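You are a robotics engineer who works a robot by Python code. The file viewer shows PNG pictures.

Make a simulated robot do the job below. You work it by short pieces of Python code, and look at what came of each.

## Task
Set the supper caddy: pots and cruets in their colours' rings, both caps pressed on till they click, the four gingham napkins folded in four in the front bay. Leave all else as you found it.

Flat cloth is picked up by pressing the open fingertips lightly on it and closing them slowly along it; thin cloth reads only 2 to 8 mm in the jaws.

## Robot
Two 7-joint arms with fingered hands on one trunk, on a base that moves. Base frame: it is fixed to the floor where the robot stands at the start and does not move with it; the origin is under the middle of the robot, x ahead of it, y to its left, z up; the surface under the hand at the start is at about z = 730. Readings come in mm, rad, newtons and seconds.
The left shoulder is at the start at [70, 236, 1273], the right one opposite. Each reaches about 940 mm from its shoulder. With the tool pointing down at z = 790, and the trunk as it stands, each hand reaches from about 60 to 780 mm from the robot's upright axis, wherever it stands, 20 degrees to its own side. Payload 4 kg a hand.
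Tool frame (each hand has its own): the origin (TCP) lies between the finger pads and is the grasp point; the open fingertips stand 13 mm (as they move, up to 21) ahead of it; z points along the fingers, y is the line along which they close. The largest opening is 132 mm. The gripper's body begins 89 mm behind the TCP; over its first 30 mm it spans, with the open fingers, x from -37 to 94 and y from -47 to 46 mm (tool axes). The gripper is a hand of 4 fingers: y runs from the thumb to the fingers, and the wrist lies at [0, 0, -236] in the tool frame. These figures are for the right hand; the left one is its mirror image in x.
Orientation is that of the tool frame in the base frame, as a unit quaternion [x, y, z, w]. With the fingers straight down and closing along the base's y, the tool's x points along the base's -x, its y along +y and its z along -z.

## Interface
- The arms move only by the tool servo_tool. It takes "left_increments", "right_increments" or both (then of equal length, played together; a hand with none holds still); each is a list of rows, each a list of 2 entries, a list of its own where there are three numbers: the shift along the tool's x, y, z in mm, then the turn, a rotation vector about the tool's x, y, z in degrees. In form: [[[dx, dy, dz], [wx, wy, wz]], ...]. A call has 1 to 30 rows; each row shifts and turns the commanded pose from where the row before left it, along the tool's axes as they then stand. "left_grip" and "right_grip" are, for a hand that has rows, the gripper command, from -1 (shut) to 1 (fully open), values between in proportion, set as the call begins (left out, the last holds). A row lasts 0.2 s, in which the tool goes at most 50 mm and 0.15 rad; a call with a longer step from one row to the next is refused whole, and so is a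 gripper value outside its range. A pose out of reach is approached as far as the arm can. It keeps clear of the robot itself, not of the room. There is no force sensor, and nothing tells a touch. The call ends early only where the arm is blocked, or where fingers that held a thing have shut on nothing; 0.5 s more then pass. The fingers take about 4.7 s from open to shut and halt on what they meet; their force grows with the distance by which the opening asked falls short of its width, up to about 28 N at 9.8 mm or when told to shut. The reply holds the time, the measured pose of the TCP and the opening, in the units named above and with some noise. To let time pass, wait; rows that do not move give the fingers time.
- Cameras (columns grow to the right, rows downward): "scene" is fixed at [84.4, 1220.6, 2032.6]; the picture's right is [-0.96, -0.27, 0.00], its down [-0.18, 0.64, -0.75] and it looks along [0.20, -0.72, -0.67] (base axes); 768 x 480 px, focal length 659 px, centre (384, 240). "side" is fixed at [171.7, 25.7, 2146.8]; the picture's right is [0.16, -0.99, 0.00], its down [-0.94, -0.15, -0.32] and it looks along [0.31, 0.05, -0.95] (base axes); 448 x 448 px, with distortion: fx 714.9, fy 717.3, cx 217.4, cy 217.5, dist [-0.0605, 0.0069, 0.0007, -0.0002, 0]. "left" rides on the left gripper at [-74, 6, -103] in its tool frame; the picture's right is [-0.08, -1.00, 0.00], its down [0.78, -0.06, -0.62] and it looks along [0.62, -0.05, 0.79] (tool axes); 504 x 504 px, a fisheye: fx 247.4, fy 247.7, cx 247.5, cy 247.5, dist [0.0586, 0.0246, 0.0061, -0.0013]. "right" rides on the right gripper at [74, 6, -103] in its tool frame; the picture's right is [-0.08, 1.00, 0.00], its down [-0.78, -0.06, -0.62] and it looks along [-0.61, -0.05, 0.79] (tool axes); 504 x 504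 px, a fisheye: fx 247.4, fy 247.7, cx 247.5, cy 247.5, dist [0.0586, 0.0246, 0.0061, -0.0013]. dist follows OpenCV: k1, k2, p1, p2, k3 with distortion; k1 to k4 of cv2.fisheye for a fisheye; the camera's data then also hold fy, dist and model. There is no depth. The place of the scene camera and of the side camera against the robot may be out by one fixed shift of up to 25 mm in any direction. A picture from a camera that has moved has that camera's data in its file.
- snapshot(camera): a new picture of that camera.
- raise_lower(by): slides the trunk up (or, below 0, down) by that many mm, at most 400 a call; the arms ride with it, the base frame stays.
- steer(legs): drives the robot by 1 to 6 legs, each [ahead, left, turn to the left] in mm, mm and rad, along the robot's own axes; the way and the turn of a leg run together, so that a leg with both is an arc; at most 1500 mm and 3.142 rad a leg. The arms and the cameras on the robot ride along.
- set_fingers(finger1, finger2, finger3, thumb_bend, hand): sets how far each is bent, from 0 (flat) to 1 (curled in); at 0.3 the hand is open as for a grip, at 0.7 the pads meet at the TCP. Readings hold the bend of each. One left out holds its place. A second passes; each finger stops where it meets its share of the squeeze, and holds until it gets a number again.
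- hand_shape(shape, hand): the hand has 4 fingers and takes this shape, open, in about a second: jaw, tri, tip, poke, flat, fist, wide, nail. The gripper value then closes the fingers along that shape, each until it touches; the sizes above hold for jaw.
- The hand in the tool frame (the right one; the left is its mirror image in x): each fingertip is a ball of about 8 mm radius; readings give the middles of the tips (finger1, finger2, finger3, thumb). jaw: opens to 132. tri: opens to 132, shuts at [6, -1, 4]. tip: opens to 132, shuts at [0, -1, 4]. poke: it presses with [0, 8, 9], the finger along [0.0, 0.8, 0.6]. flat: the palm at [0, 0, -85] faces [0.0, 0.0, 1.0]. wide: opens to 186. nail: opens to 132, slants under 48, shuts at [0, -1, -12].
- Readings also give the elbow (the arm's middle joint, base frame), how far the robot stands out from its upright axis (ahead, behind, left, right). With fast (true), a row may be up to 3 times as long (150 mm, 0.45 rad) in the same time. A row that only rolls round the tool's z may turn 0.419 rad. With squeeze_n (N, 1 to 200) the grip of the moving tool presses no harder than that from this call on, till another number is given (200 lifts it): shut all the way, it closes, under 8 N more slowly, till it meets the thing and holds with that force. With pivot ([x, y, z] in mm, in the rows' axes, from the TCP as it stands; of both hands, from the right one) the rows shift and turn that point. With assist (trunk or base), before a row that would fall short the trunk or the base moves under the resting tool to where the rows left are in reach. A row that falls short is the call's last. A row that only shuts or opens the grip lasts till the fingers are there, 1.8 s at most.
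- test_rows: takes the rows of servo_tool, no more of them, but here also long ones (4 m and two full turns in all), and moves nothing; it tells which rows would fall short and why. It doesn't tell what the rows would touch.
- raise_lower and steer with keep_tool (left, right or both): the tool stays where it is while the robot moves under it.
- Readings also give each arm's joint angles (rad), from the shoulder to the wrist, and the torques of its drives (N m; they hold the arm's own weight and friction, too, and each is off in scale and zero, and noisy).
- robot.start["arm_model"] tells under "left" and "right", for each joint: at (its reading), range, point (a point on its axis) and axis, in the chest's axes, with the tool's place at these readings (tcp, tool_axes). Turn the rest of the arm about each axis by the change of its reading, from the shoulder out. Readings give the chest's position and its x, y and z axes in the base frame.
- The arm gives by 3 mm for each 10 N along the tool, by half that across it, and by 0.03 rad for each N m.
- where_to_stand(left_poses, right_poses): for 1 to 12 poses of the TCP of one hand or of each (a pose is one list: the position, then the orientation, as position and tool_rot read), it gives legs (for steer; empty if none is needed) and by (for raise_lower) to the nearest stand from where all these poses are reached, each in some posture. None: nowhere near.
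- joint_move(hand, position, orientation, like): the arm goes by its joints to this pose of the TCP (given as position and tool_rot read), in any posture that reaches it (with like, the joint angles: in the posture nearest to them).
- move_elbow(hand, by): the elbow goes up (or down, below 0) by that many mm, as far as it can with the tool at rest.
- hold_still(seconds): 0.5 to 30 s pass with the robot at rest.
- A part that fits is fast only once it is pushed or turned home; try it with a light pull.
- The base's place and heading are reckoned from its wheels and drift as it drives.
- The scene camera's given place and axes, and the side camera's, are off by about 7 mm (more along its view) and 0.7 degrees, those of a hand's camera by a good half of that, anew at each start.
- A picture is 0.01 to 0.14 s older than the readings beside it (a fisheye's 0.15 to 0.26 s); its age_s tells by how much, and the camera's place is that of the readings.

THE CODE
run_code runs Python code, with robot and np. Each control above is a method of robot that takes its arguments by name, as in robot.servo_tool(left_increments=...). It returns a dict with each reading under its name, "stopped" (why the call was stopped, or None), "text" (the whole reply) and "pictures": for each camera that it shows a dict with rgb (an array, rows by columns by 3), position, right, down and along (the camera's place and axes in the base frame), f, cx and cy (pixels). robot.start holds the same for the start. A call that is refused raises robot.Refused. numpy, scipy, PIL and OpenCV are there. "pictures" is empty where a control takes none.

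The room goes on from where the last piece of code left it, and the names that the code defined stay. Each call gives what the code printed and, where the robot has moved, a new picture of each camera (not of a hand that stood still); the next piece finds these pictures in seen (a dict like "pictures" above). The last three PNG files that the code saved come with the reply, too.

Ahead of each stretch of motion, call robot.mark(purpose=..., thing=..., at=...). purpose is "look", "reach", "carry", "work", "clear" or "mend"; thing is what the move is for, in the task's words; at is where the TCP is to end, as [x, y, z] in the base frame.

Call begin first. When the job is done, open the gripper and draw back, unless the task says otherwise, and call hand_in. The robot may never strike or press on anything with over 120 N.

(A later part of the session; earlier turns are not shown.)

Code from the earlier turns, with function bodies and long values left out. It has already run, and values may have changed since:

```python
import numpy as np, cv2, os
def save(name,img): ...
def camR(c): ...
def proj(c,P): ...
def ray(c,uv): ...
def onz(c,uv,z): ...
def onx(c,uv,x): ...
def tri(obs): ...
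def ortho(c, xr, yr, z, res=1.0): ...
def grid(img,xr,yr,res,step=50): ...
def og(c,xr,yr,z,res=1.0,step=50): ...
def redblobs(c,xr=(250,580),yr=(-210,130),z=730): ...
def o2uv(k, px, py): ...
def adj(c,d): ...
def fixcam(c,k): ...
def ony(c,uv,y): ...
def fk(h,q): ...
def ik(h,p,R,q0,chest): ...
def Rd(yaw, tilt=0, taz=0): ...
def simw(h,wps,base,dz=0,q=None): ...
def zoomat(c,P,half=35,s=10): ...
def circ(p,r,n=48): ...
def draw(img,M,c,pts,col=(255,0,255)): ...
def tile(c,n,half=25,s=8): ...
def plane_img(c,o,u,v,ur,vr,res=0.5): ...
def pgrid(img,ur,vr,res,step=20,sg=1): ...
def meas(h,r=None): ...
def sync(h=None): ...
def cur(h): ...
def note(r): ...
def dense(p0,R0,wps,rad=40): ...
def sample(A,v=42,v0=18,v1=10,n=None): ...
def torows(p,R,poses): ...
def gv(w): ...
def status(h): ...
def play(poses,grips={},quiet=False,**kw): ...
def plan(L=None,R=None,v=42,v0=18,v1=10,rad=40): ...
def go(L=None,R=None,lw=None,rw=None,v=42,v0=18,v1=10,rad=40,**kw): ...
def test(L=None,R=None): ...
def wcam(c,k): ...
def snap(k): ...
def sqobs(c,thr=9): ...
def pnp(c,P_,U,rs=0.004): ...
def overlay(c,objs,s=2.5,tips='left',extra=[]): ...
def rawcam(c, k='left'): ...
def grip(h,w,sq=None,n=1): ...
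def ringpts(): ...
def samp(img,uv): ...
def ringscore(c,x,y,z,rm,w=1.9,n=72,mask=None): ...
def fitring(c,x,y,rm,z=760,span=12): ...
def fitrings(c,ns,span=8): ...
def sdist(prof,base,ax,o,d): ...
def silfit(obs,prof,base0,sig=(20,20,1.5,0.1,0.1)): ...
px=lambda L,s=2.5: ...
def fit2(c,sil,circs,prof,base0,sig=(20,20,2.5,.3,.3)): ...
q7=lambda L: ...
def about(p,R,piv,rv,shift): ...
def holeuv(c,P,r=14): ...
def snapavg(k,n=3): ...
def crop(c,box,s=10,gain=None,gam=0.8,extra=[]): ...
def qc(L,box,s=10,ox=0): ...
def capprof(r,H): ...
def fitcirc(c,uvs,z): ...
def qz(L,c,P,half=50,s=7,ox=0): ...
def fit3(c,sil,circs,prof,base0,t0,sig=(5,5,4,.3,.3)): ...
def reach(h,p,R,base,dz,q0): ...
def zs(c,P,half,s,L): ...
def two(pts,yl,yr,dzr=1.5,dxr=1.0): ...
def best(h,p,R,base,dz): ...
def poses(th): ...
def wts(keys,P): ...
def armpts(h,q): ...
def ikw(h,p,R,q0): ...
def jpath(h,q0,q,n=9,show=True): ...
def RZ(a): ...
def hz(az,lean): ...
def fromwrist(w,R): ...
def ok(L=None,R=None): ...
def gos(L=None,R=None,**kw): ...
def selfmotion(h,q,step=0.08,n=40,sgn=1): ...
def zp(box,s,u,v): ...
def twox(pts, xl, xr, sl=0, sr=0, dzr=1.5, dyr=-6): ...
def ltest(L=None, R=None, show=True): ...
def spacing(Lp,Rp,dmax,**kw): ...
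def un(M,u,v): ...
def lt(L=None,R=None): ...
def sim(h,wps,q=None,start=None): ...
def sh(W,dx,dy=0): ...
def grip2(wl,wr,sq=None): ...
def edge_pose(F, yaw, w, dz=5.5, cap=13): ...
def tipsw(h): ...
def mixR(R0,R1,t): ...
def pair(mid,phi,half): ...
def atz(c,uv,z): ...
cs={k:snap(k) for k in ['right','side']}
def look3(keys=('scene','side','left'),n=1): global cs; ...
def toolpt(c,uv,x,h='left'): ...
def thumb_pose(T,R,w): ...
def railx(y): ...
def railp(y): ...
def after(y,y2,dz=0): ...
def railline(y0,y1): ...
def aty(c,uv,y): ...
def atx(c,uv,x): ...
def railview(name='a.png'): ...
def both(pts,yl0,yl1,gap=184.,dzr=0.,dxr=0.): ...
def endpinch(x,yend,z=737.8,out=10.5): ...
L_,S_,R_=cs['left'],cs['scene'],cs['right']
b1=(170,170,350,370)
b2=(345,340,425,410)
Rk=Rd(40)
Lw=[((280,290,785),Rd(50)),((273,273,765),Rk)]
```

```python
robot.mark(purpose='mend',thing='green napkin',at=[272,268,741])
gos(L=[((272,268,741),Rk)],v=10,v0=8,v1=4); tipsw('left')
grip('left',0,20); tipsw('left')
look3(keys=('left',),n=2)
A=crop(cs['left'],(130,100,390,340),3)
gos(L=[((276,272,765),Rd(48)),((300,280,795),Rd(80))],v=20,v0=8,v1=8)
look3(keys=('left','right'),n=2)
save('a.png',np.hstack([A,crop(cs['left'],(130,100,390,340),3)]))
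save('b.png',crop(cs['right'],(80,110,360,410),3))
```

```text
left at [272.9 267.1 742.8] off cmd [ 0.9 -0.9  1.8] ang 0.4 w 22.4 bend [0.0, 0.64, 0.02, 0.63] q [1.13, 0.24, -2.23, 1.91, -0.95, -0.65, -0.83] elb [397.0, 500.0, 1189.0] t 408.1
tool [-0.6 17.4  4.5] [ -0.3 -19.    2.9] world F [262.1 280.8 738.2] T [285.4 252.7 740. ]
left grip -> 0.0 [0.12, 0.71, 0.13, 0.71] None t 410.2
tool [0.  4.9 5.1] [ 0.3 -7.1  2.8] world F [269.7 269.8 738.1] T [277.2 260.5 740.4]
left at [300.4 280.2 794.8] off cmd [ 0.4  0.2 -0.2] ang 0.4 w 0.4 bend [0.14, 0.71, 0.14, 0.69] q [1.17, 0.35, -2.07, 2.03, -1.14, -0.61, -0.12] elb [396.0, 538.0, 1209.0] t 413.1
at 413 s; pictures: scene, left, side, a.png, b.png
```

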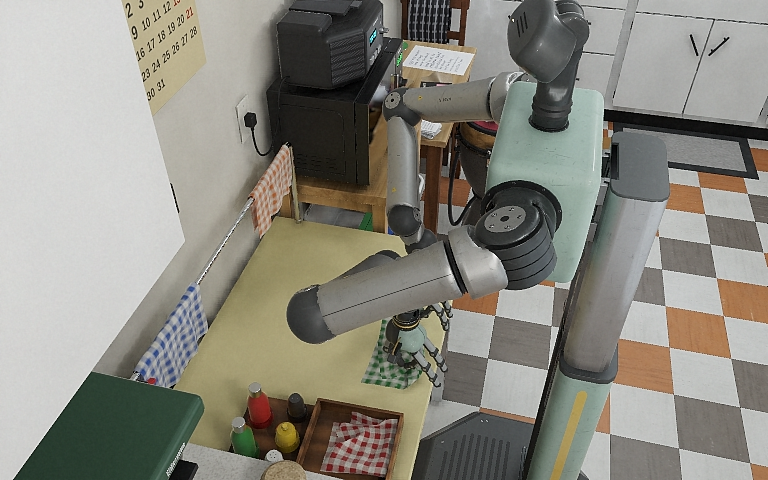

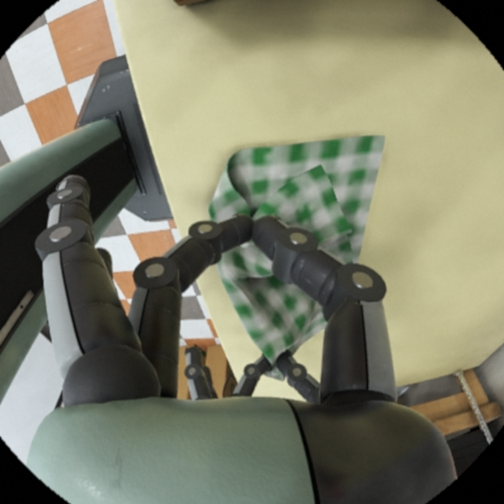

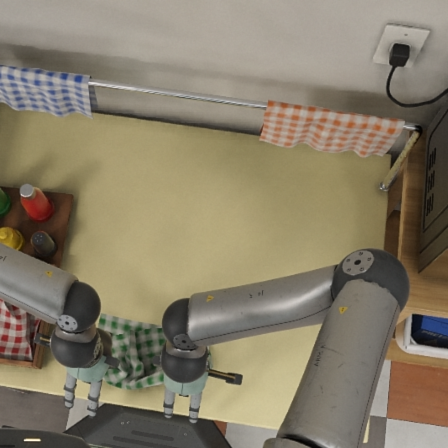

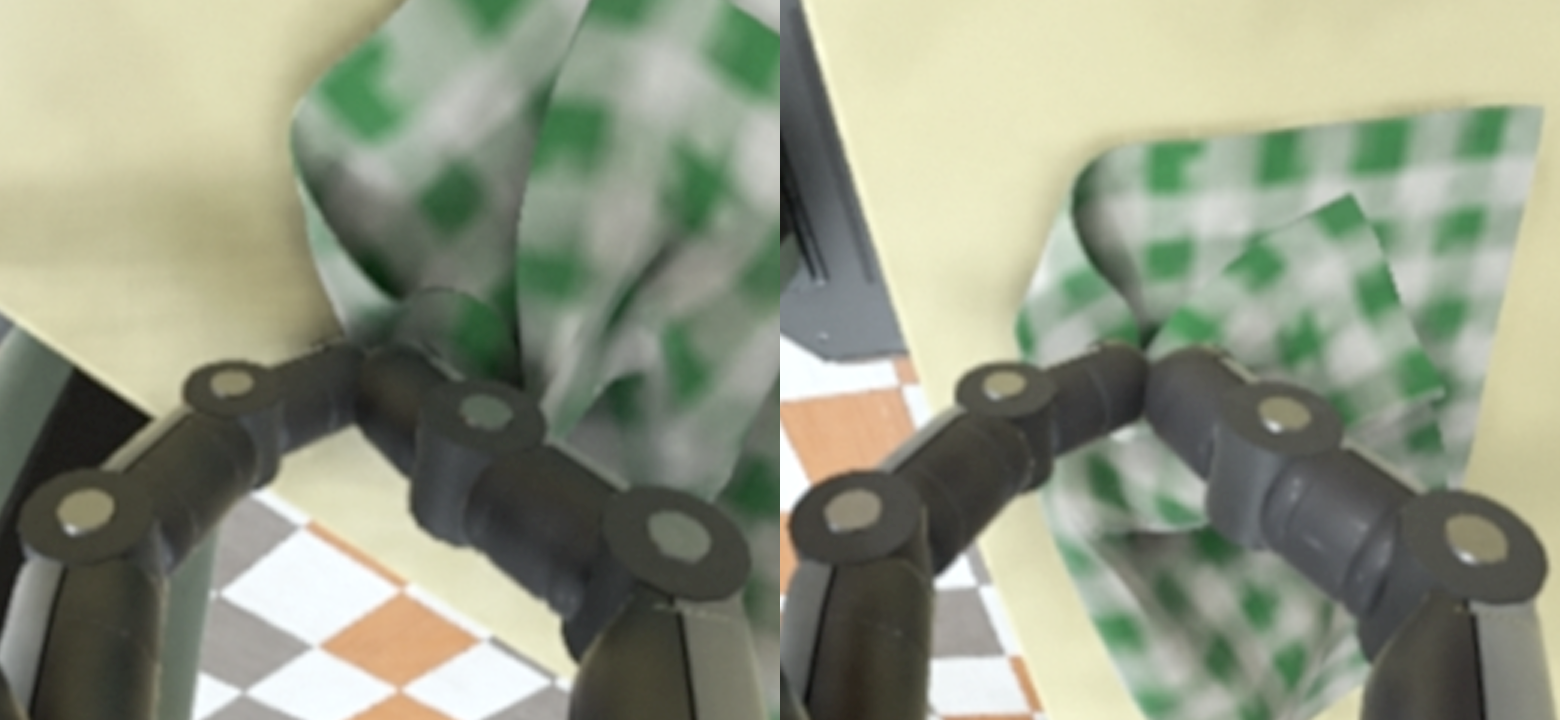

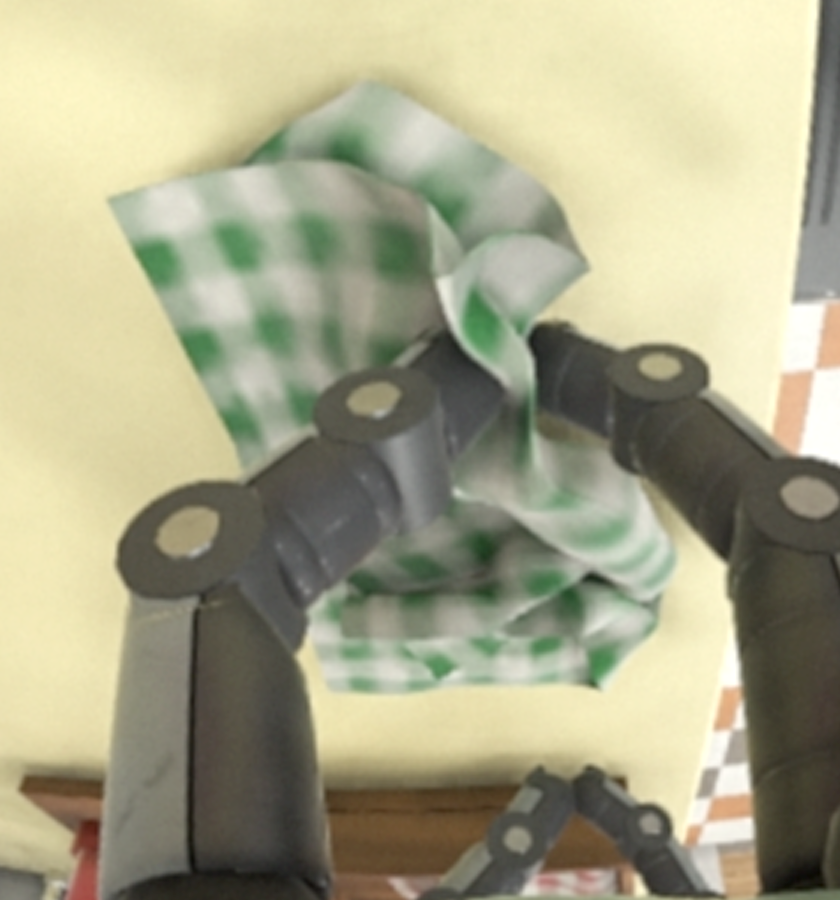

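```python
robot.mark(purpose='mend',thing='green napkin',at=[345,118,880])
Rl=Rd(90,12,90)
gos(R=[((345,118,880),Rl)],L=[((305,285,800),Rd(90))],lw=32,v=22,v0=8,v1=8)
look3(keys=('left','scene','right','side'),n=3)
save('a.png',np.hstack([crop(cs['left'],(150,120,400,410),3),crop(cs['right'],(110,110,360,400),3)]))
save('b.png',crop(cs['scene'],(335,290,455,410),8))
```

```text
left at [305.8 285.1 799.9] off cmd [ 0.8  0.1 -0.1] ang 0.2 w 33.6 bend [0.01, 0.6, 0.01, 0.59] q [1.17, 0.38, -2.04, 2.04, -1.17, -0.61, 0.04] elb [394.0, 547.0, 1209.0] t 415.5
right at [345.3 119.  880.3] off cmd [0.3 1.  0.3] ang 0.4 w 0.0 bend [0.26, 0.71, 0.27, 0.69] q [1.45, 0.58, -2.1, 2.23, -0.92, -0.44, -0.07] elb [397.0, -194.0, 1299.0] t 415.5
at 416 s; pictures: scene, right, left, side, a.png, b.png
```

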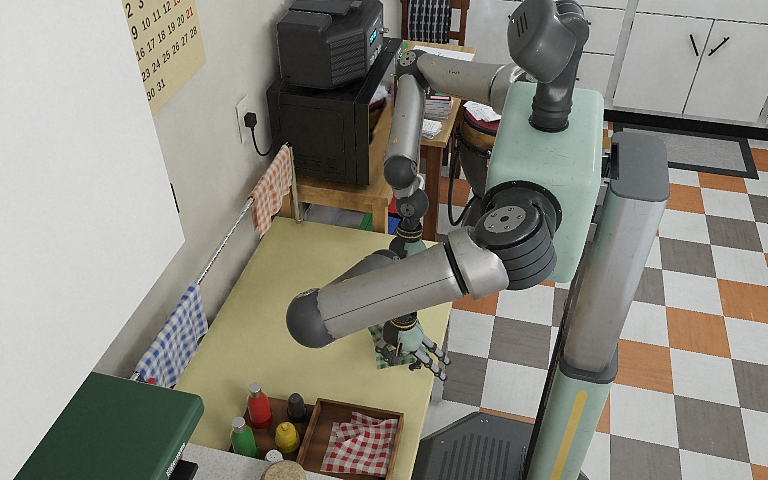

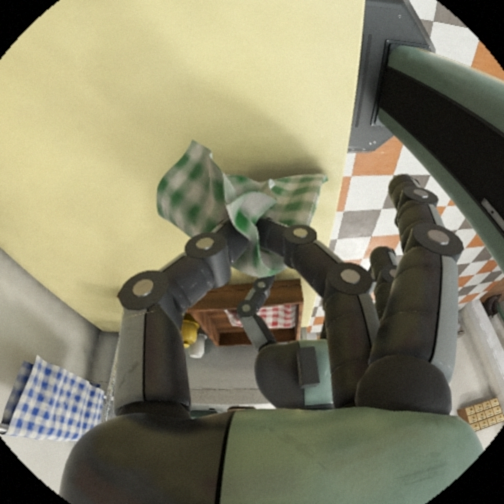

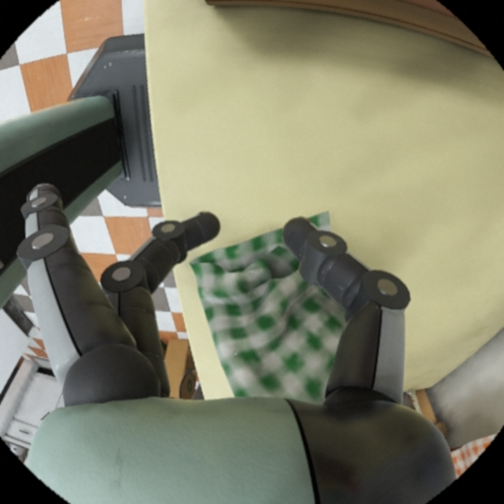

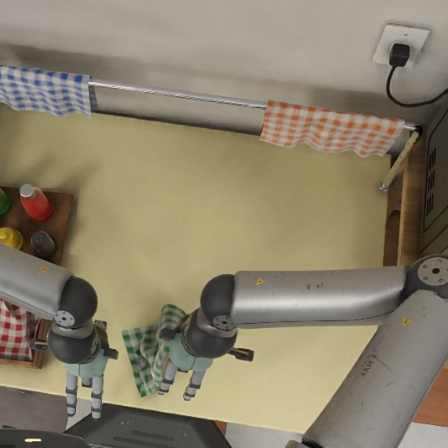

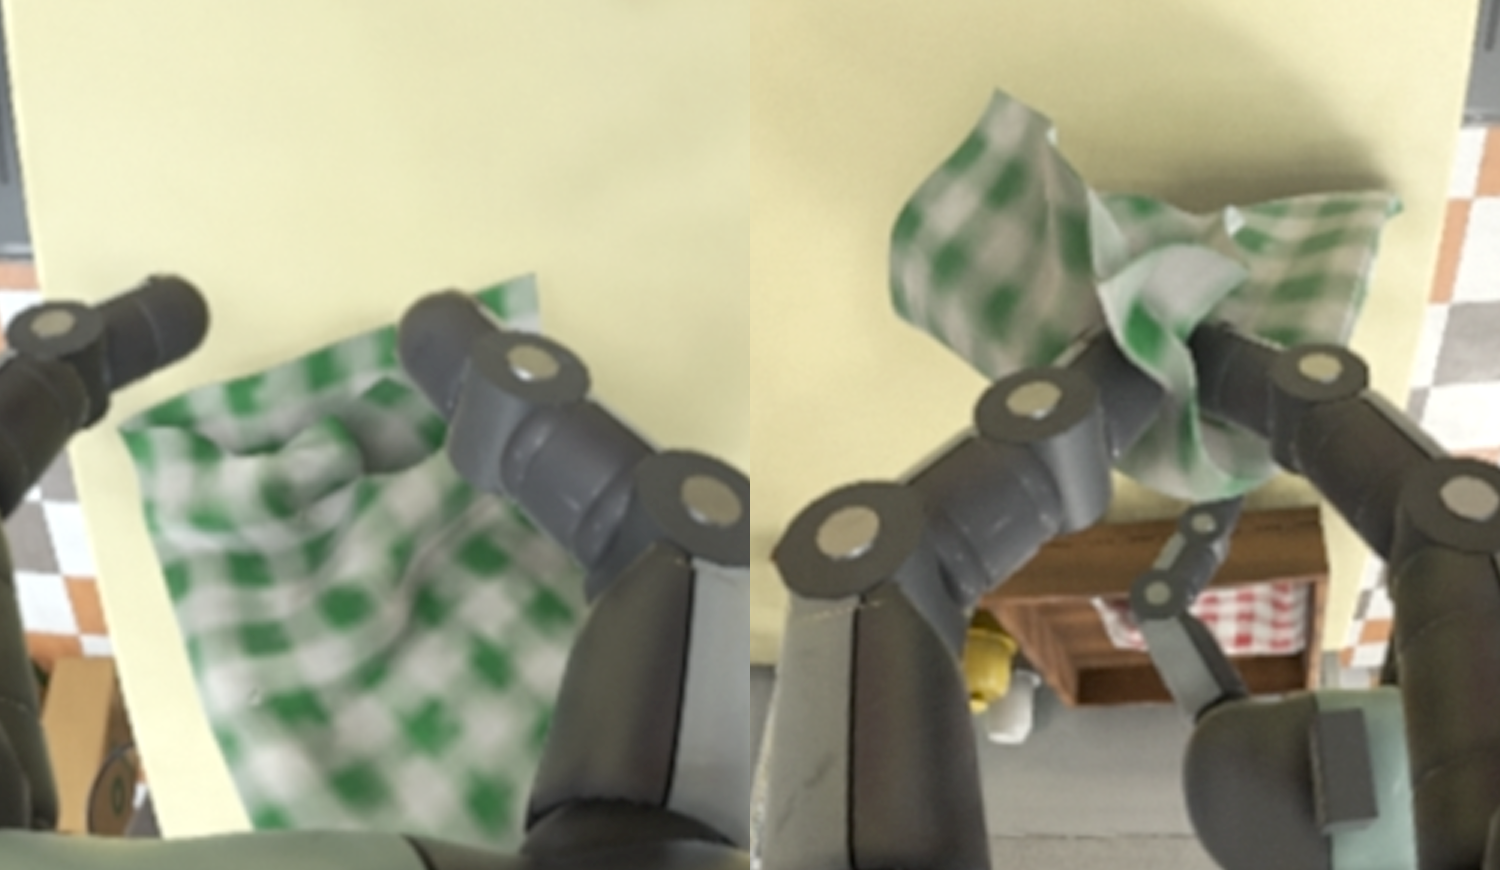

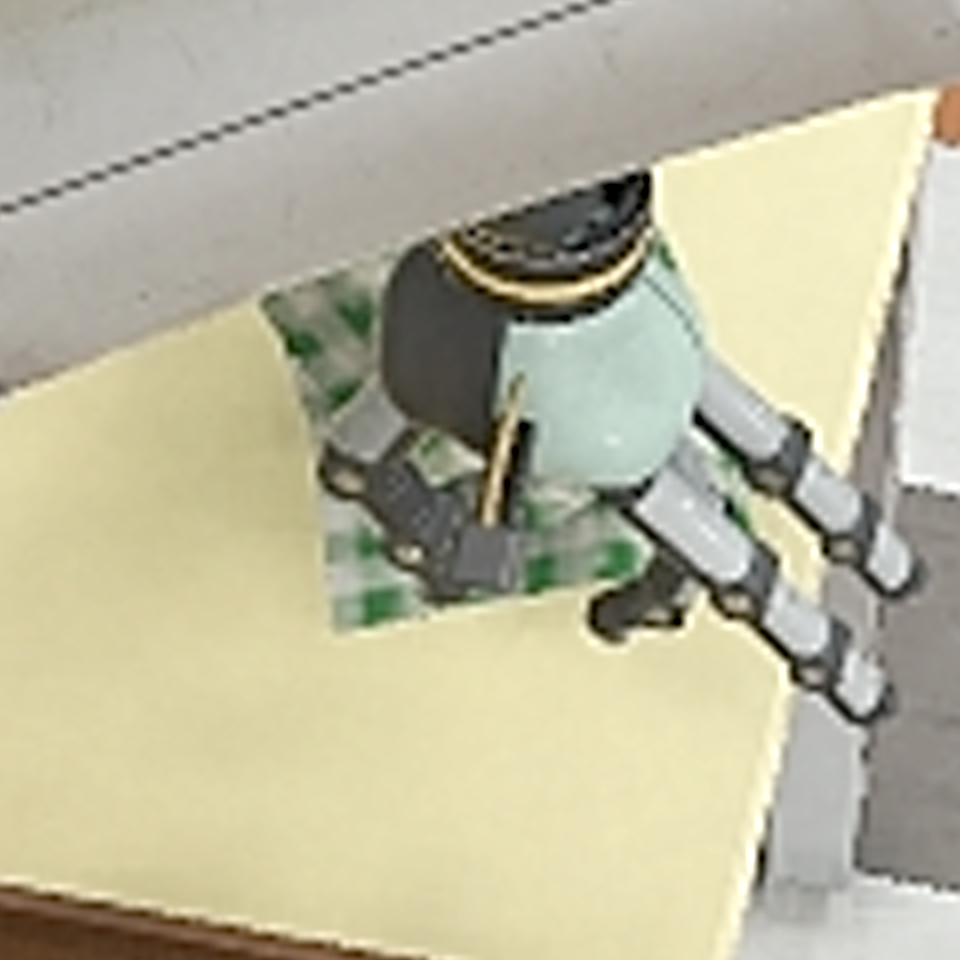

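```python
look3(keys=('left','side'),n=5)
save('a.png',crop(cs['left'],(170,200,350,400),5.5))
save('b.png',np.hstack([og(cs['left'],(230,420),(110,280),735,0.25,20),og(cs['side'],(230,420),(110,280),735,0.25,20)]))
```

```text
at 416 s; pictures: a.png, b.png
```

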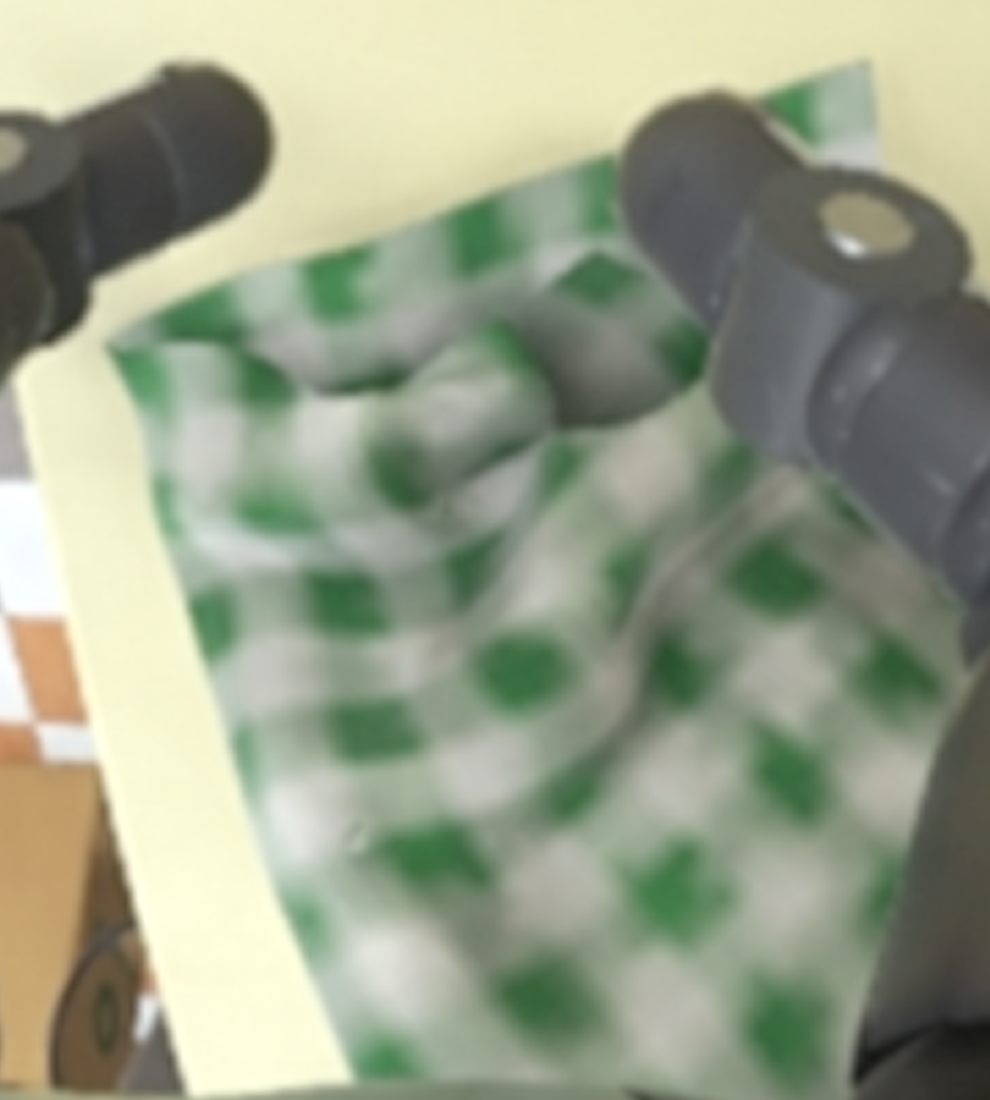

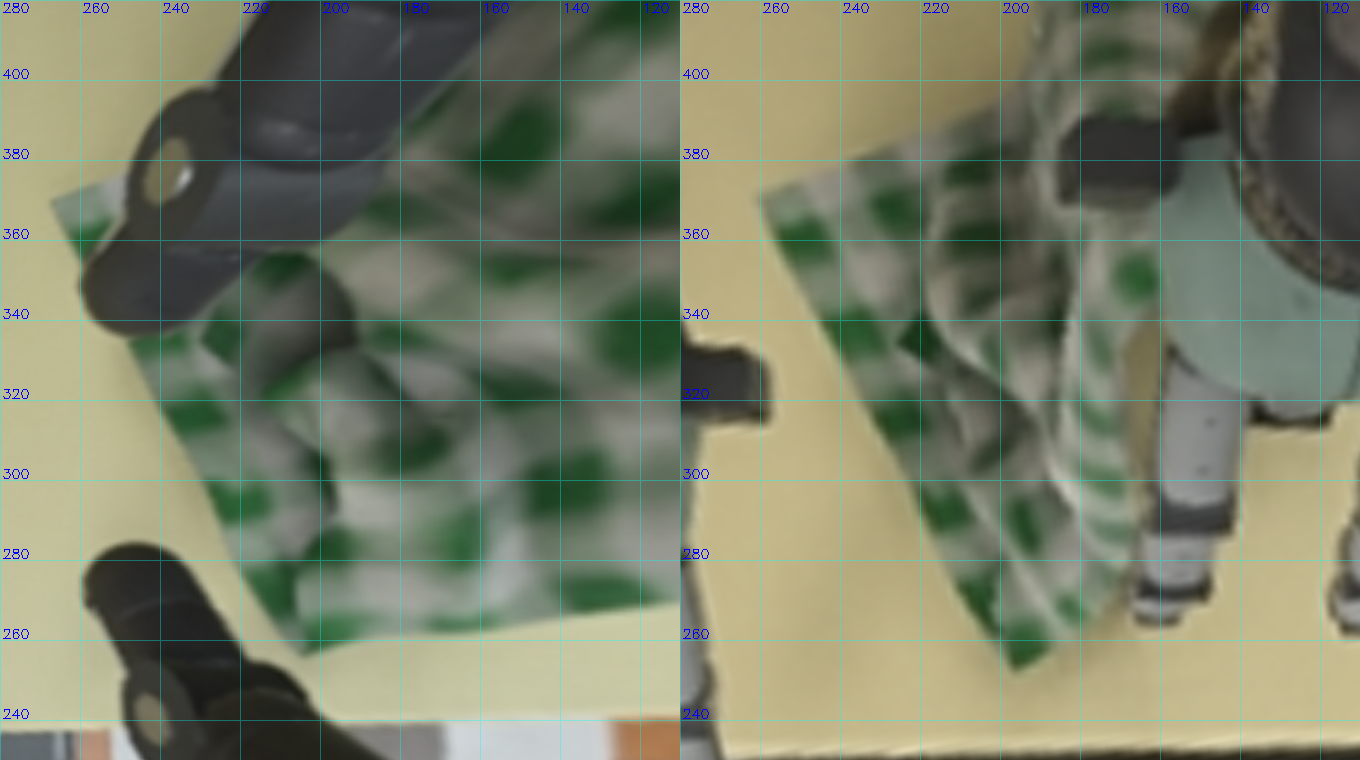

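```python
Rr=Rd(90,25,90); RL=Rd(90,50,270)
Rw=[((385,140,960),Rd(90,20,90)),((420,150,1025),Rr)]
Lw=[((360,290,835),Rd(90,20,270)),((420,285,885),RL)]
print(ltest(Lw+[((420,200,850),RL)],Rw+[Rw[-1]]))
sim('left',Lw+[((420,200,850),RL)]); sim('right',Rw)
```

```text
every row is in reach
True
[360, 290, 835] err 0 [1.2, 0.78, -1.97, 2.09, -0.74, -0.4, -0.51] elb [341, 658, 1246] wr [387, 410, 1120]
[420, 285, 885] err 0 [1.12, 1.01, -1.9, 1.92, -0.36, 0.2, -0.85] elb [281, 712, 1254] wr [410, 517, 1095]
[420, 200, 850] err 0 [1.03, 0.78, -1.88, 1.82, -0.3, 0.07, -0.8] elb [322, 656, 1209] wr [416, 438, 1055]
[385, 140, 960] err 0 [1.58, 0.68, -1.98, 2.27, -0.9, -0.22, -0.1] elb [386, -235, 1346] wr [402, 31, 1254]
[420, 150, 1025] err 0 [1.69, 0.75, -1.88, 2.25, -0.9, -0.03, -0.11] elb [372, -253, 1377] wr [422, 17, 1310]
at 416 s; pictures: scene, side
```

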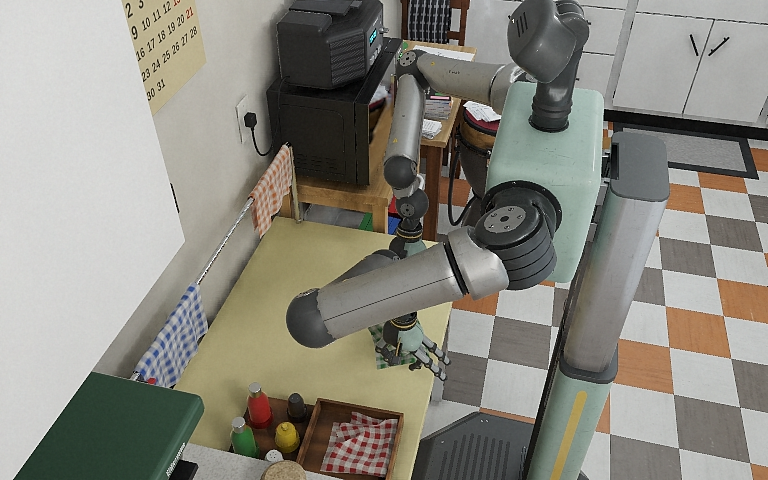

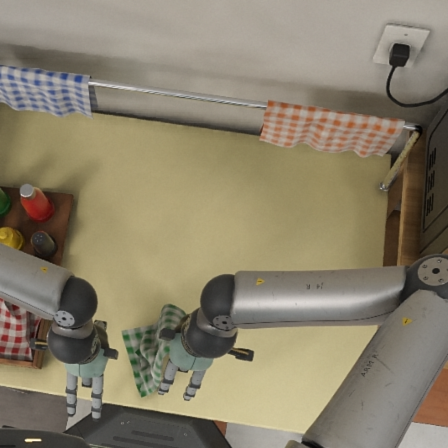

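```python
robot.mark(purpose='mend',thing='green napkin',at=[420,150,1025])
gos(L=Lw,R=Rw,lw=40,v=28,v0=10,v1=8)
look3(keys=('left','scene','right','side'),n=3)
save('a.png',cv2.resize(cs['left']['rgb'],None,fx=2,fy=2,interpolation=cv2.INTER_CUBIC))
save('b.png',crop(cs['scene'],(300,230,420,360),8))
```

```text
left at [420.3 285.7 884.7] off cmd [ 0.3  0.7 -0.3] ang 0.4 w 41.2 bend [0.01, 0.58, 0.01, 0.57] q [1.12, 1.01, -1.89, 1.94, -0.35, 0.19, -0.84] elb [277.0, 722.0, 1252.0] t 418.4
right at [ 420.7  151.8 1025.7] off cmd [0.7 1.8 0.7] ang 0.4 w 0.0 bend [0.26, 0.71, 0.27, 0.69] q [1.72, 0.75, -1.9, 2.26, -0.9, -0.02, -0.1] elb [369.0, -242.0, 1382.0] t 418.4
at 419 s; pictures: scene, right, left, side, a.png, b.png
```

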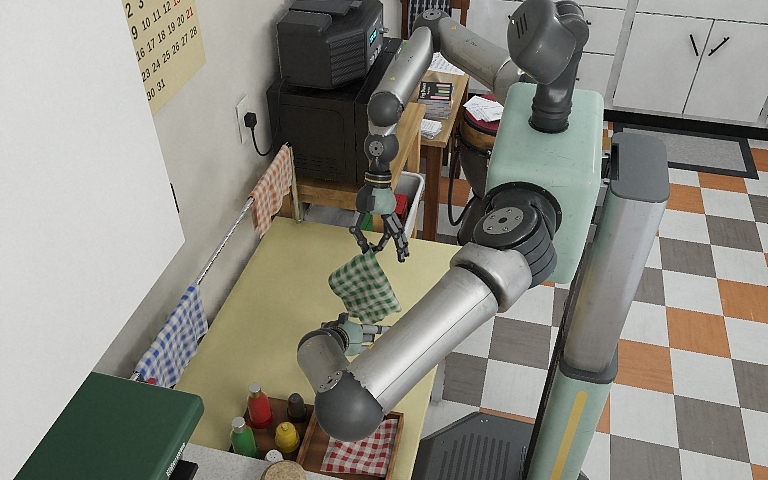

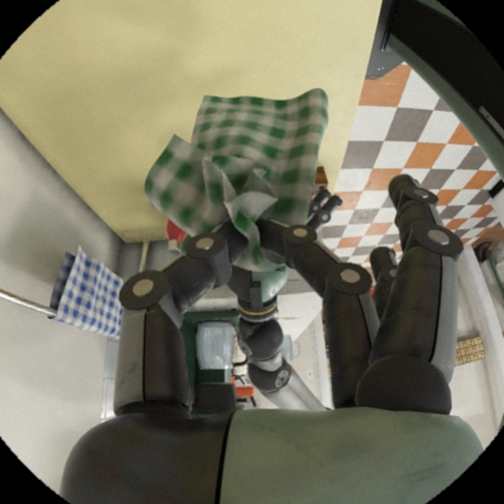

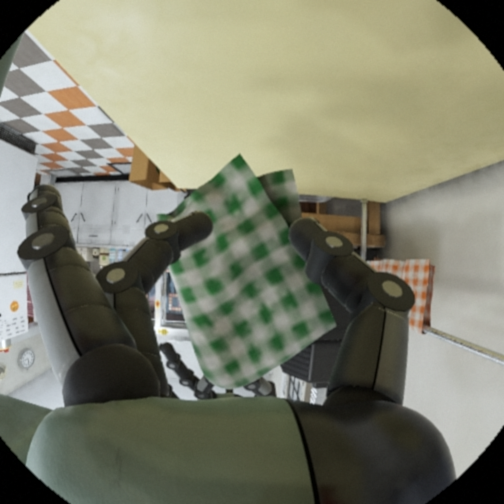

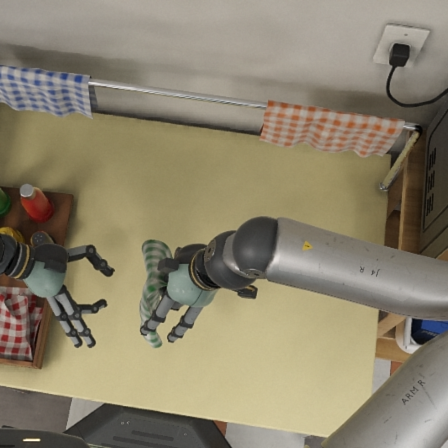

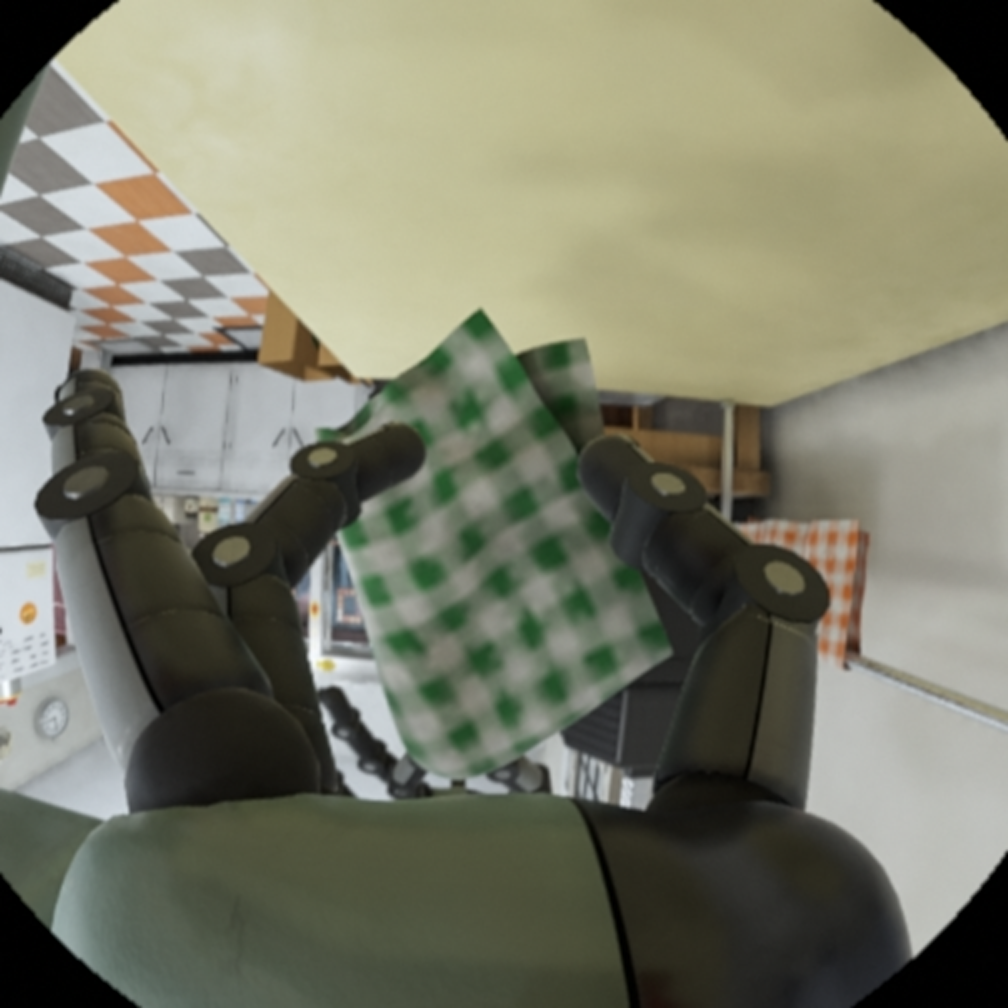

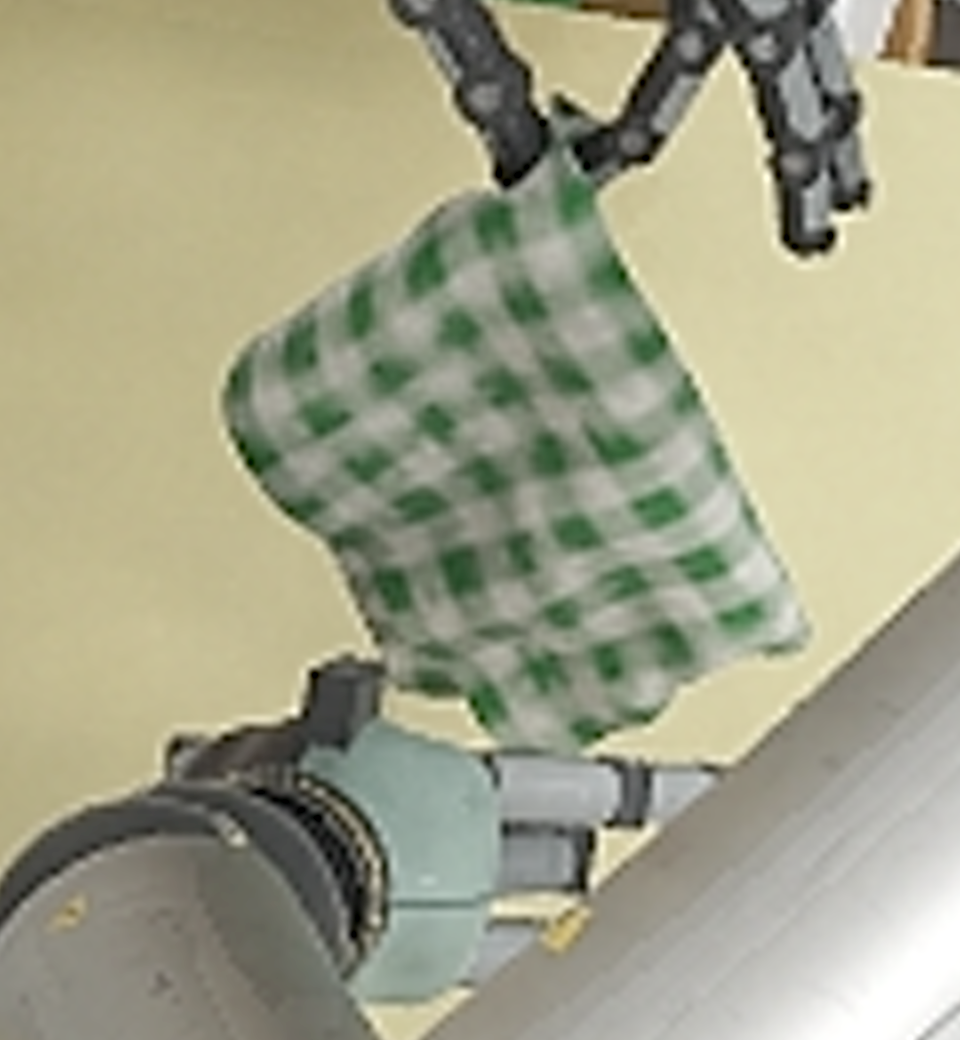

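```python
for j in robot.start['arm_model']['left']['joints'] if isinstance(robot.start['arm_model']['left'],dict) and 'joints' in robot.start['arm_model']['left'] else []: print(j['range'])
look3(keys=('left','scene','right','side'),n=4)
L_,S_,R_,D_=cs['left'],cs['scene'],cs['right'],cs['side']
b=(300,230)
print('crease corner',tri([(L_,(318/2,430/2)),(S_,zp(b,8,805,640))]),tri([(L_,(318/2,430/2)),(R_,(322,91))]))
print('top corner',tri([(L_,(481/2,308/2)),(S_,zp(b,8,545,770))]))
print('bottom corner',tri([(L_,(585/2,339/2)),(R_,(205,96))]))
print('lobe',tri([(L_,(672/2,653/2)),(S_,zp(b,8,225,395))]))
save('a.png',crop(R_,(130,70,350,290),4.5))
save('b.png',crop(D_,(120,220,220,360),7))
im=plane_img(L_,(0,175,0),(1,0,0),(0,0,1),(300,530),(770,1040),0.3); save('c.png',pgrid(im,(300,530),(770,1040),0.3,20))
```

```text
crease corner (array([335.5, 175.2, 861.1]), [np.float64(1.0289698771510143), np.float64(1.0289698771509745)]) (array([337.8, 164.7, 858.2]), [np.float64(4.969131094083047), np.float64(4.9691310940830515)])
top corner (array([411.6, 198.3, 804.5]), [np.float64(1.137845584520968), np.float64(1.1378455845211366)])
bottom corner (array([464.6, 185. , 811. ]), [np.float64(0.936112370101589), np.float64(0.9361123701015863)])
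lobe (array([502.8, 210.5, 953.8]), [np.float64(1.2180705290197076), np.float64(1.2180705290196399)])
at 419 s; pictures: a.png, b.png, c.png
```

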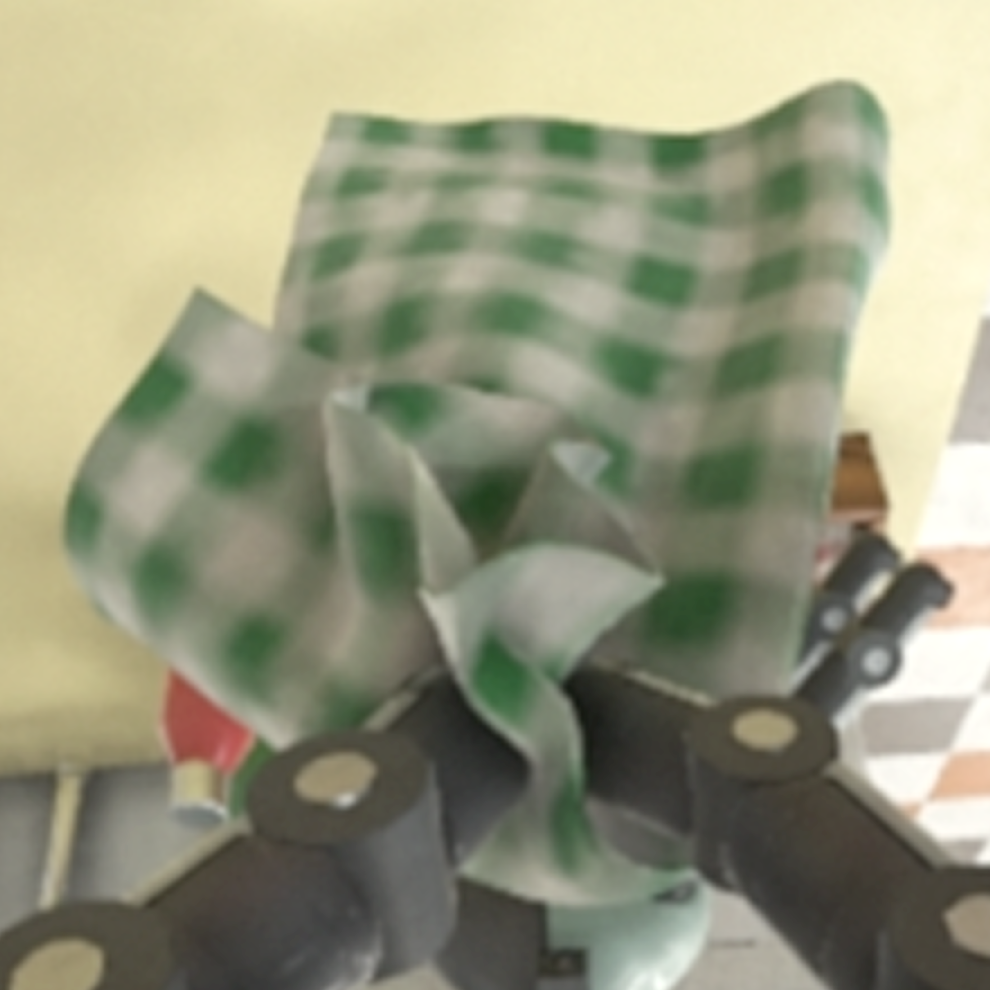

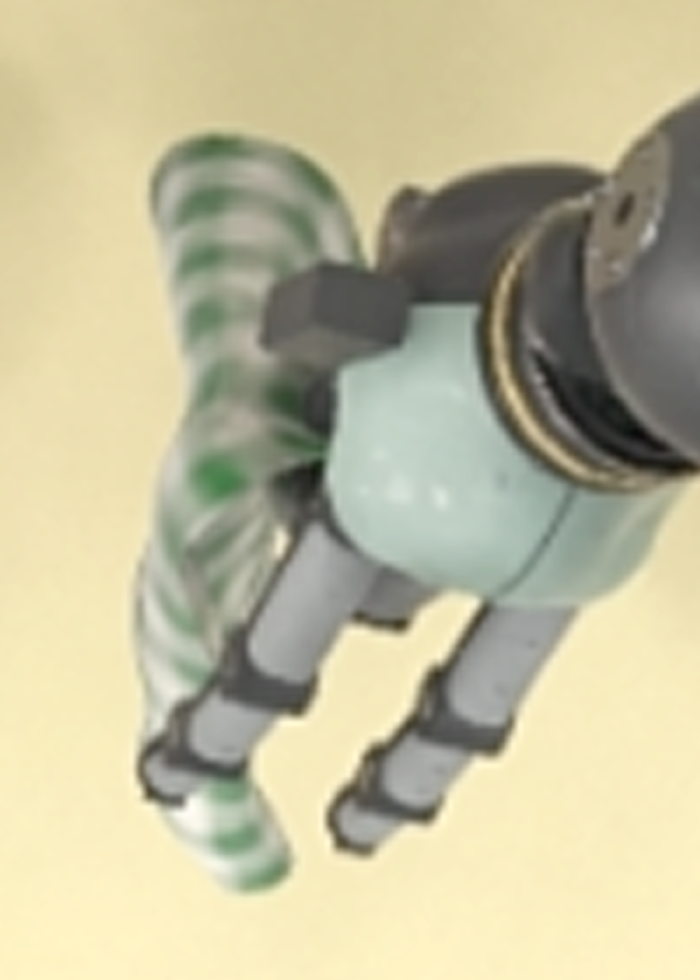

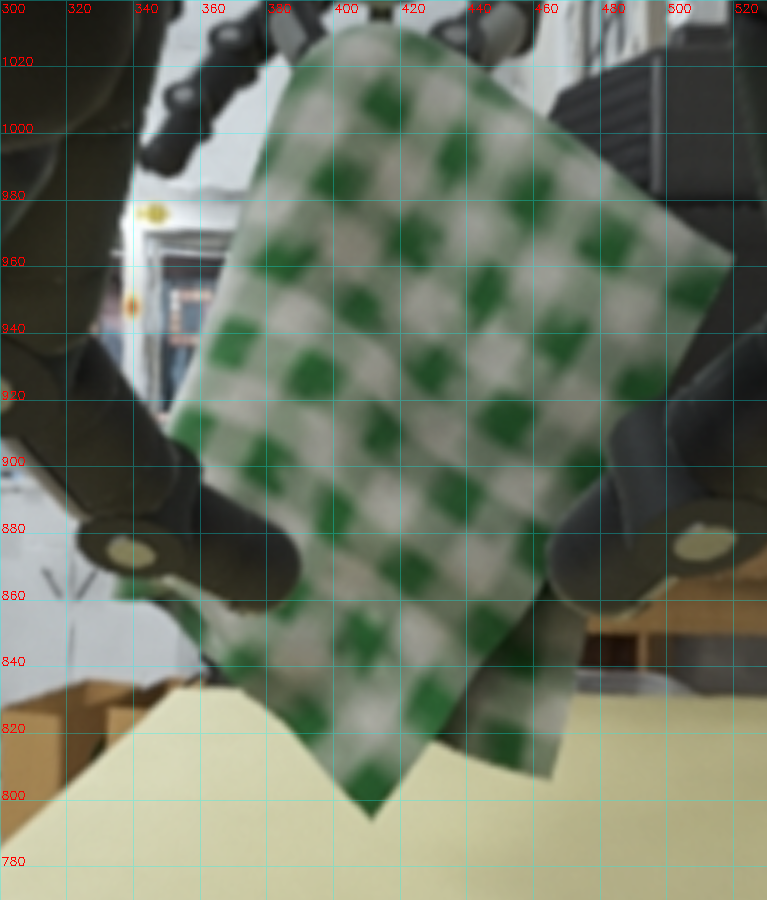

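```python
Rw=[((405,160,1010),Rd(25,8,90)),((392,170,985),Rd(-45)),((420,140,930),Rd(-45)),((490,60,835),Rd(-45)),((520,25,795),Rd(-45))]
Lw=[((440,330,890),Rd(90,35,270)),((460,335,885),Rd(95,20,270)),((470,320,870),Rd(100,8,270)),((475,290,845),Rd(105)),((478,250,815),Rd(105))]
print(ltest(Lw,Rw)); sim('right',Rw+[((500,60,900),Rd(90))])
print(robot.start['arm_model']['right'] if not isinstance(robot.start['arm_model']['right'],dict) else {k:(v if k!='joints' else [j['range'] for j in v]) for k,v in robot.start['arm_model']['right'].items()})
```

```text
every row is in reach
True
[405, 160, 1010] err 0 [1.72, 0.43, -1.85, 2.19, -1.18, -0.04, 1.3] elb [424, -156, 1393] wr [408, 117, 1322]
[392, 170, 985] err 0 [1.63, 0.26, -1.82, 2.11, -1.34, -0.07, 2.62] elb [441, -99, 1367] wr [397, 171, 1300]
[420, 140, 930] err 0 [1.55, 0.34, -1.92, 2.0, -1.25, -0.16, 2.43] elb [435, -125, 1336] wr [433, 141, 1244]
[490, 60, 835] err 0 [1.43, 0.47, -2.06, 1.7, -1.03, -0.19, 2.0] elb [416, -169, 1295] wr [504, 55, 1149]
[520, 25, 795] err 0 [1.38, 0.48, -2.11, 1.52, -0.94, -0.14, 1.84] elb [411, -173, 1277] wr [530, 20, 1109]
[500, 60, 900] err 0 [1.83, 0.31, -2.44, 1.84, -0.76, 0.05, -0.13] elb [430, -125, 1416] wr [496, 60, 1215]
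{'at': [2.45742, 0.61174, -2.15129, 2.08357, -1.21196, 0.5997, 1.37881], 'range': [[-1.15192, 2.96706], [-0.40143, 2.56563], [-2.56563, 2.56563], [0.03491, 2.51327], [-1.46608, 1.46608], [-2.00713, 2.00713], [-3.00197, 3.00197]], 'point': [[66.0, -162.4, 0.5], [66.0, -235.7, 0.5], [119.7, -295.5, 66.7], [267.9, -413.7, 222.3], [400.2, -172.8, 159.5], [443.9, -181.6, 94.9], [444.1, -181.5, 39.9]], 'axis': [[0.0, -1.0, -0.0001], [0.777, 0.0001, -0.6296], [0.5154, -0.5743, 0.636], [-0.4514, 0.4489, 0.7712], [0.8065, -0.1646, 0.5679], [0.199, 0.98, 0.0013], [0.0043, 0.0005, -1.0]], 'slides': [False, False, False, False, False, False, False], 'tcp': [444.9, -181.5, -141.5], 'tool_axes': [[-1.0, 0.0083, -0.0043], [0.0083, 1.0, 0.0005], [0.0043, 0.0005, -1.0]]}
at 419 s; pictures: scene, side
```

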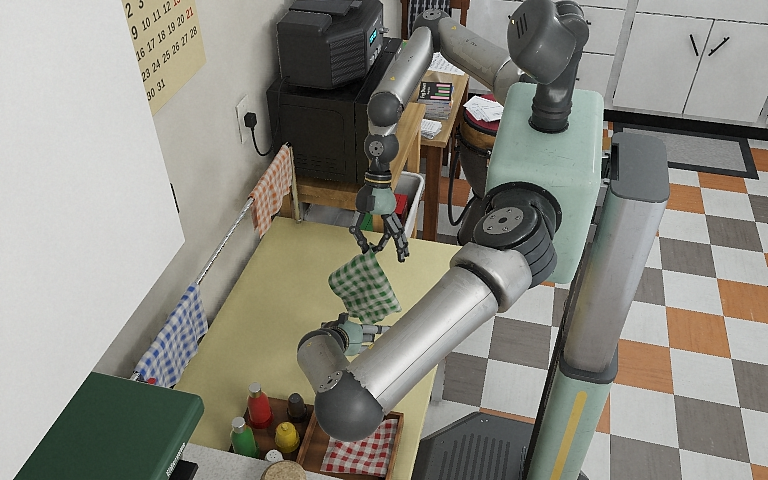

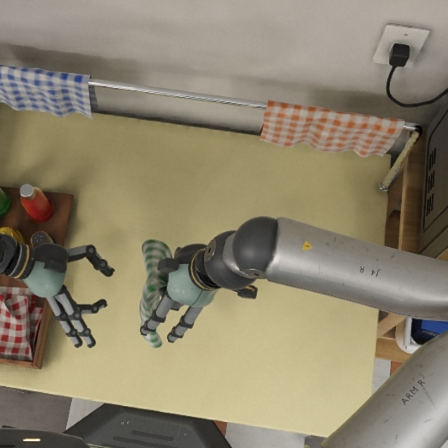

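```python
robot.mark(purpose='mend',thing='green napkin',at=[392,170,985])
gos(L=Lw[:2],R=Rw[:2],v=40,v0=14,v1=10,rad=60)
look3(keys=('left','scene','right','side'),n=2)
save('a.png',np.hstack([cv2.resize(cs[k]['rgb'],None,fx=1.6,fy=1.6,interpolation=cv2.INTER_CUBIC) for k in ('left','right')]))
save('b.png',crop(cs['side'],(100,220,240,380),6))
```

```text
left at [460.1 335.9 884.9] off cmd [ 0.1  0.9 -0.1] ang 0.4 w 41.2 bend [0.01, 0.58, 0.01, 0.57] q [1.36, 0.84, -1.89, 1.96, -0.86, -0.12, -0.48] elb [339.0, 683.0, 1291.0] t 423.8
right at [392.9 171.6 984.5] off cmd [ 0.9  1.6 -0.5] ang 0.2 w 0.0 bend [0.26, 0.71, 0.27, 0.69] q [1.72, 0.25, -1.91, 2.13, -1.24, -0.04, 2.64] elb [437.0, -83.0, 1393.0] t 423.8
at 424 s; pictures: scene, right, left, side, a.png, b.png
```

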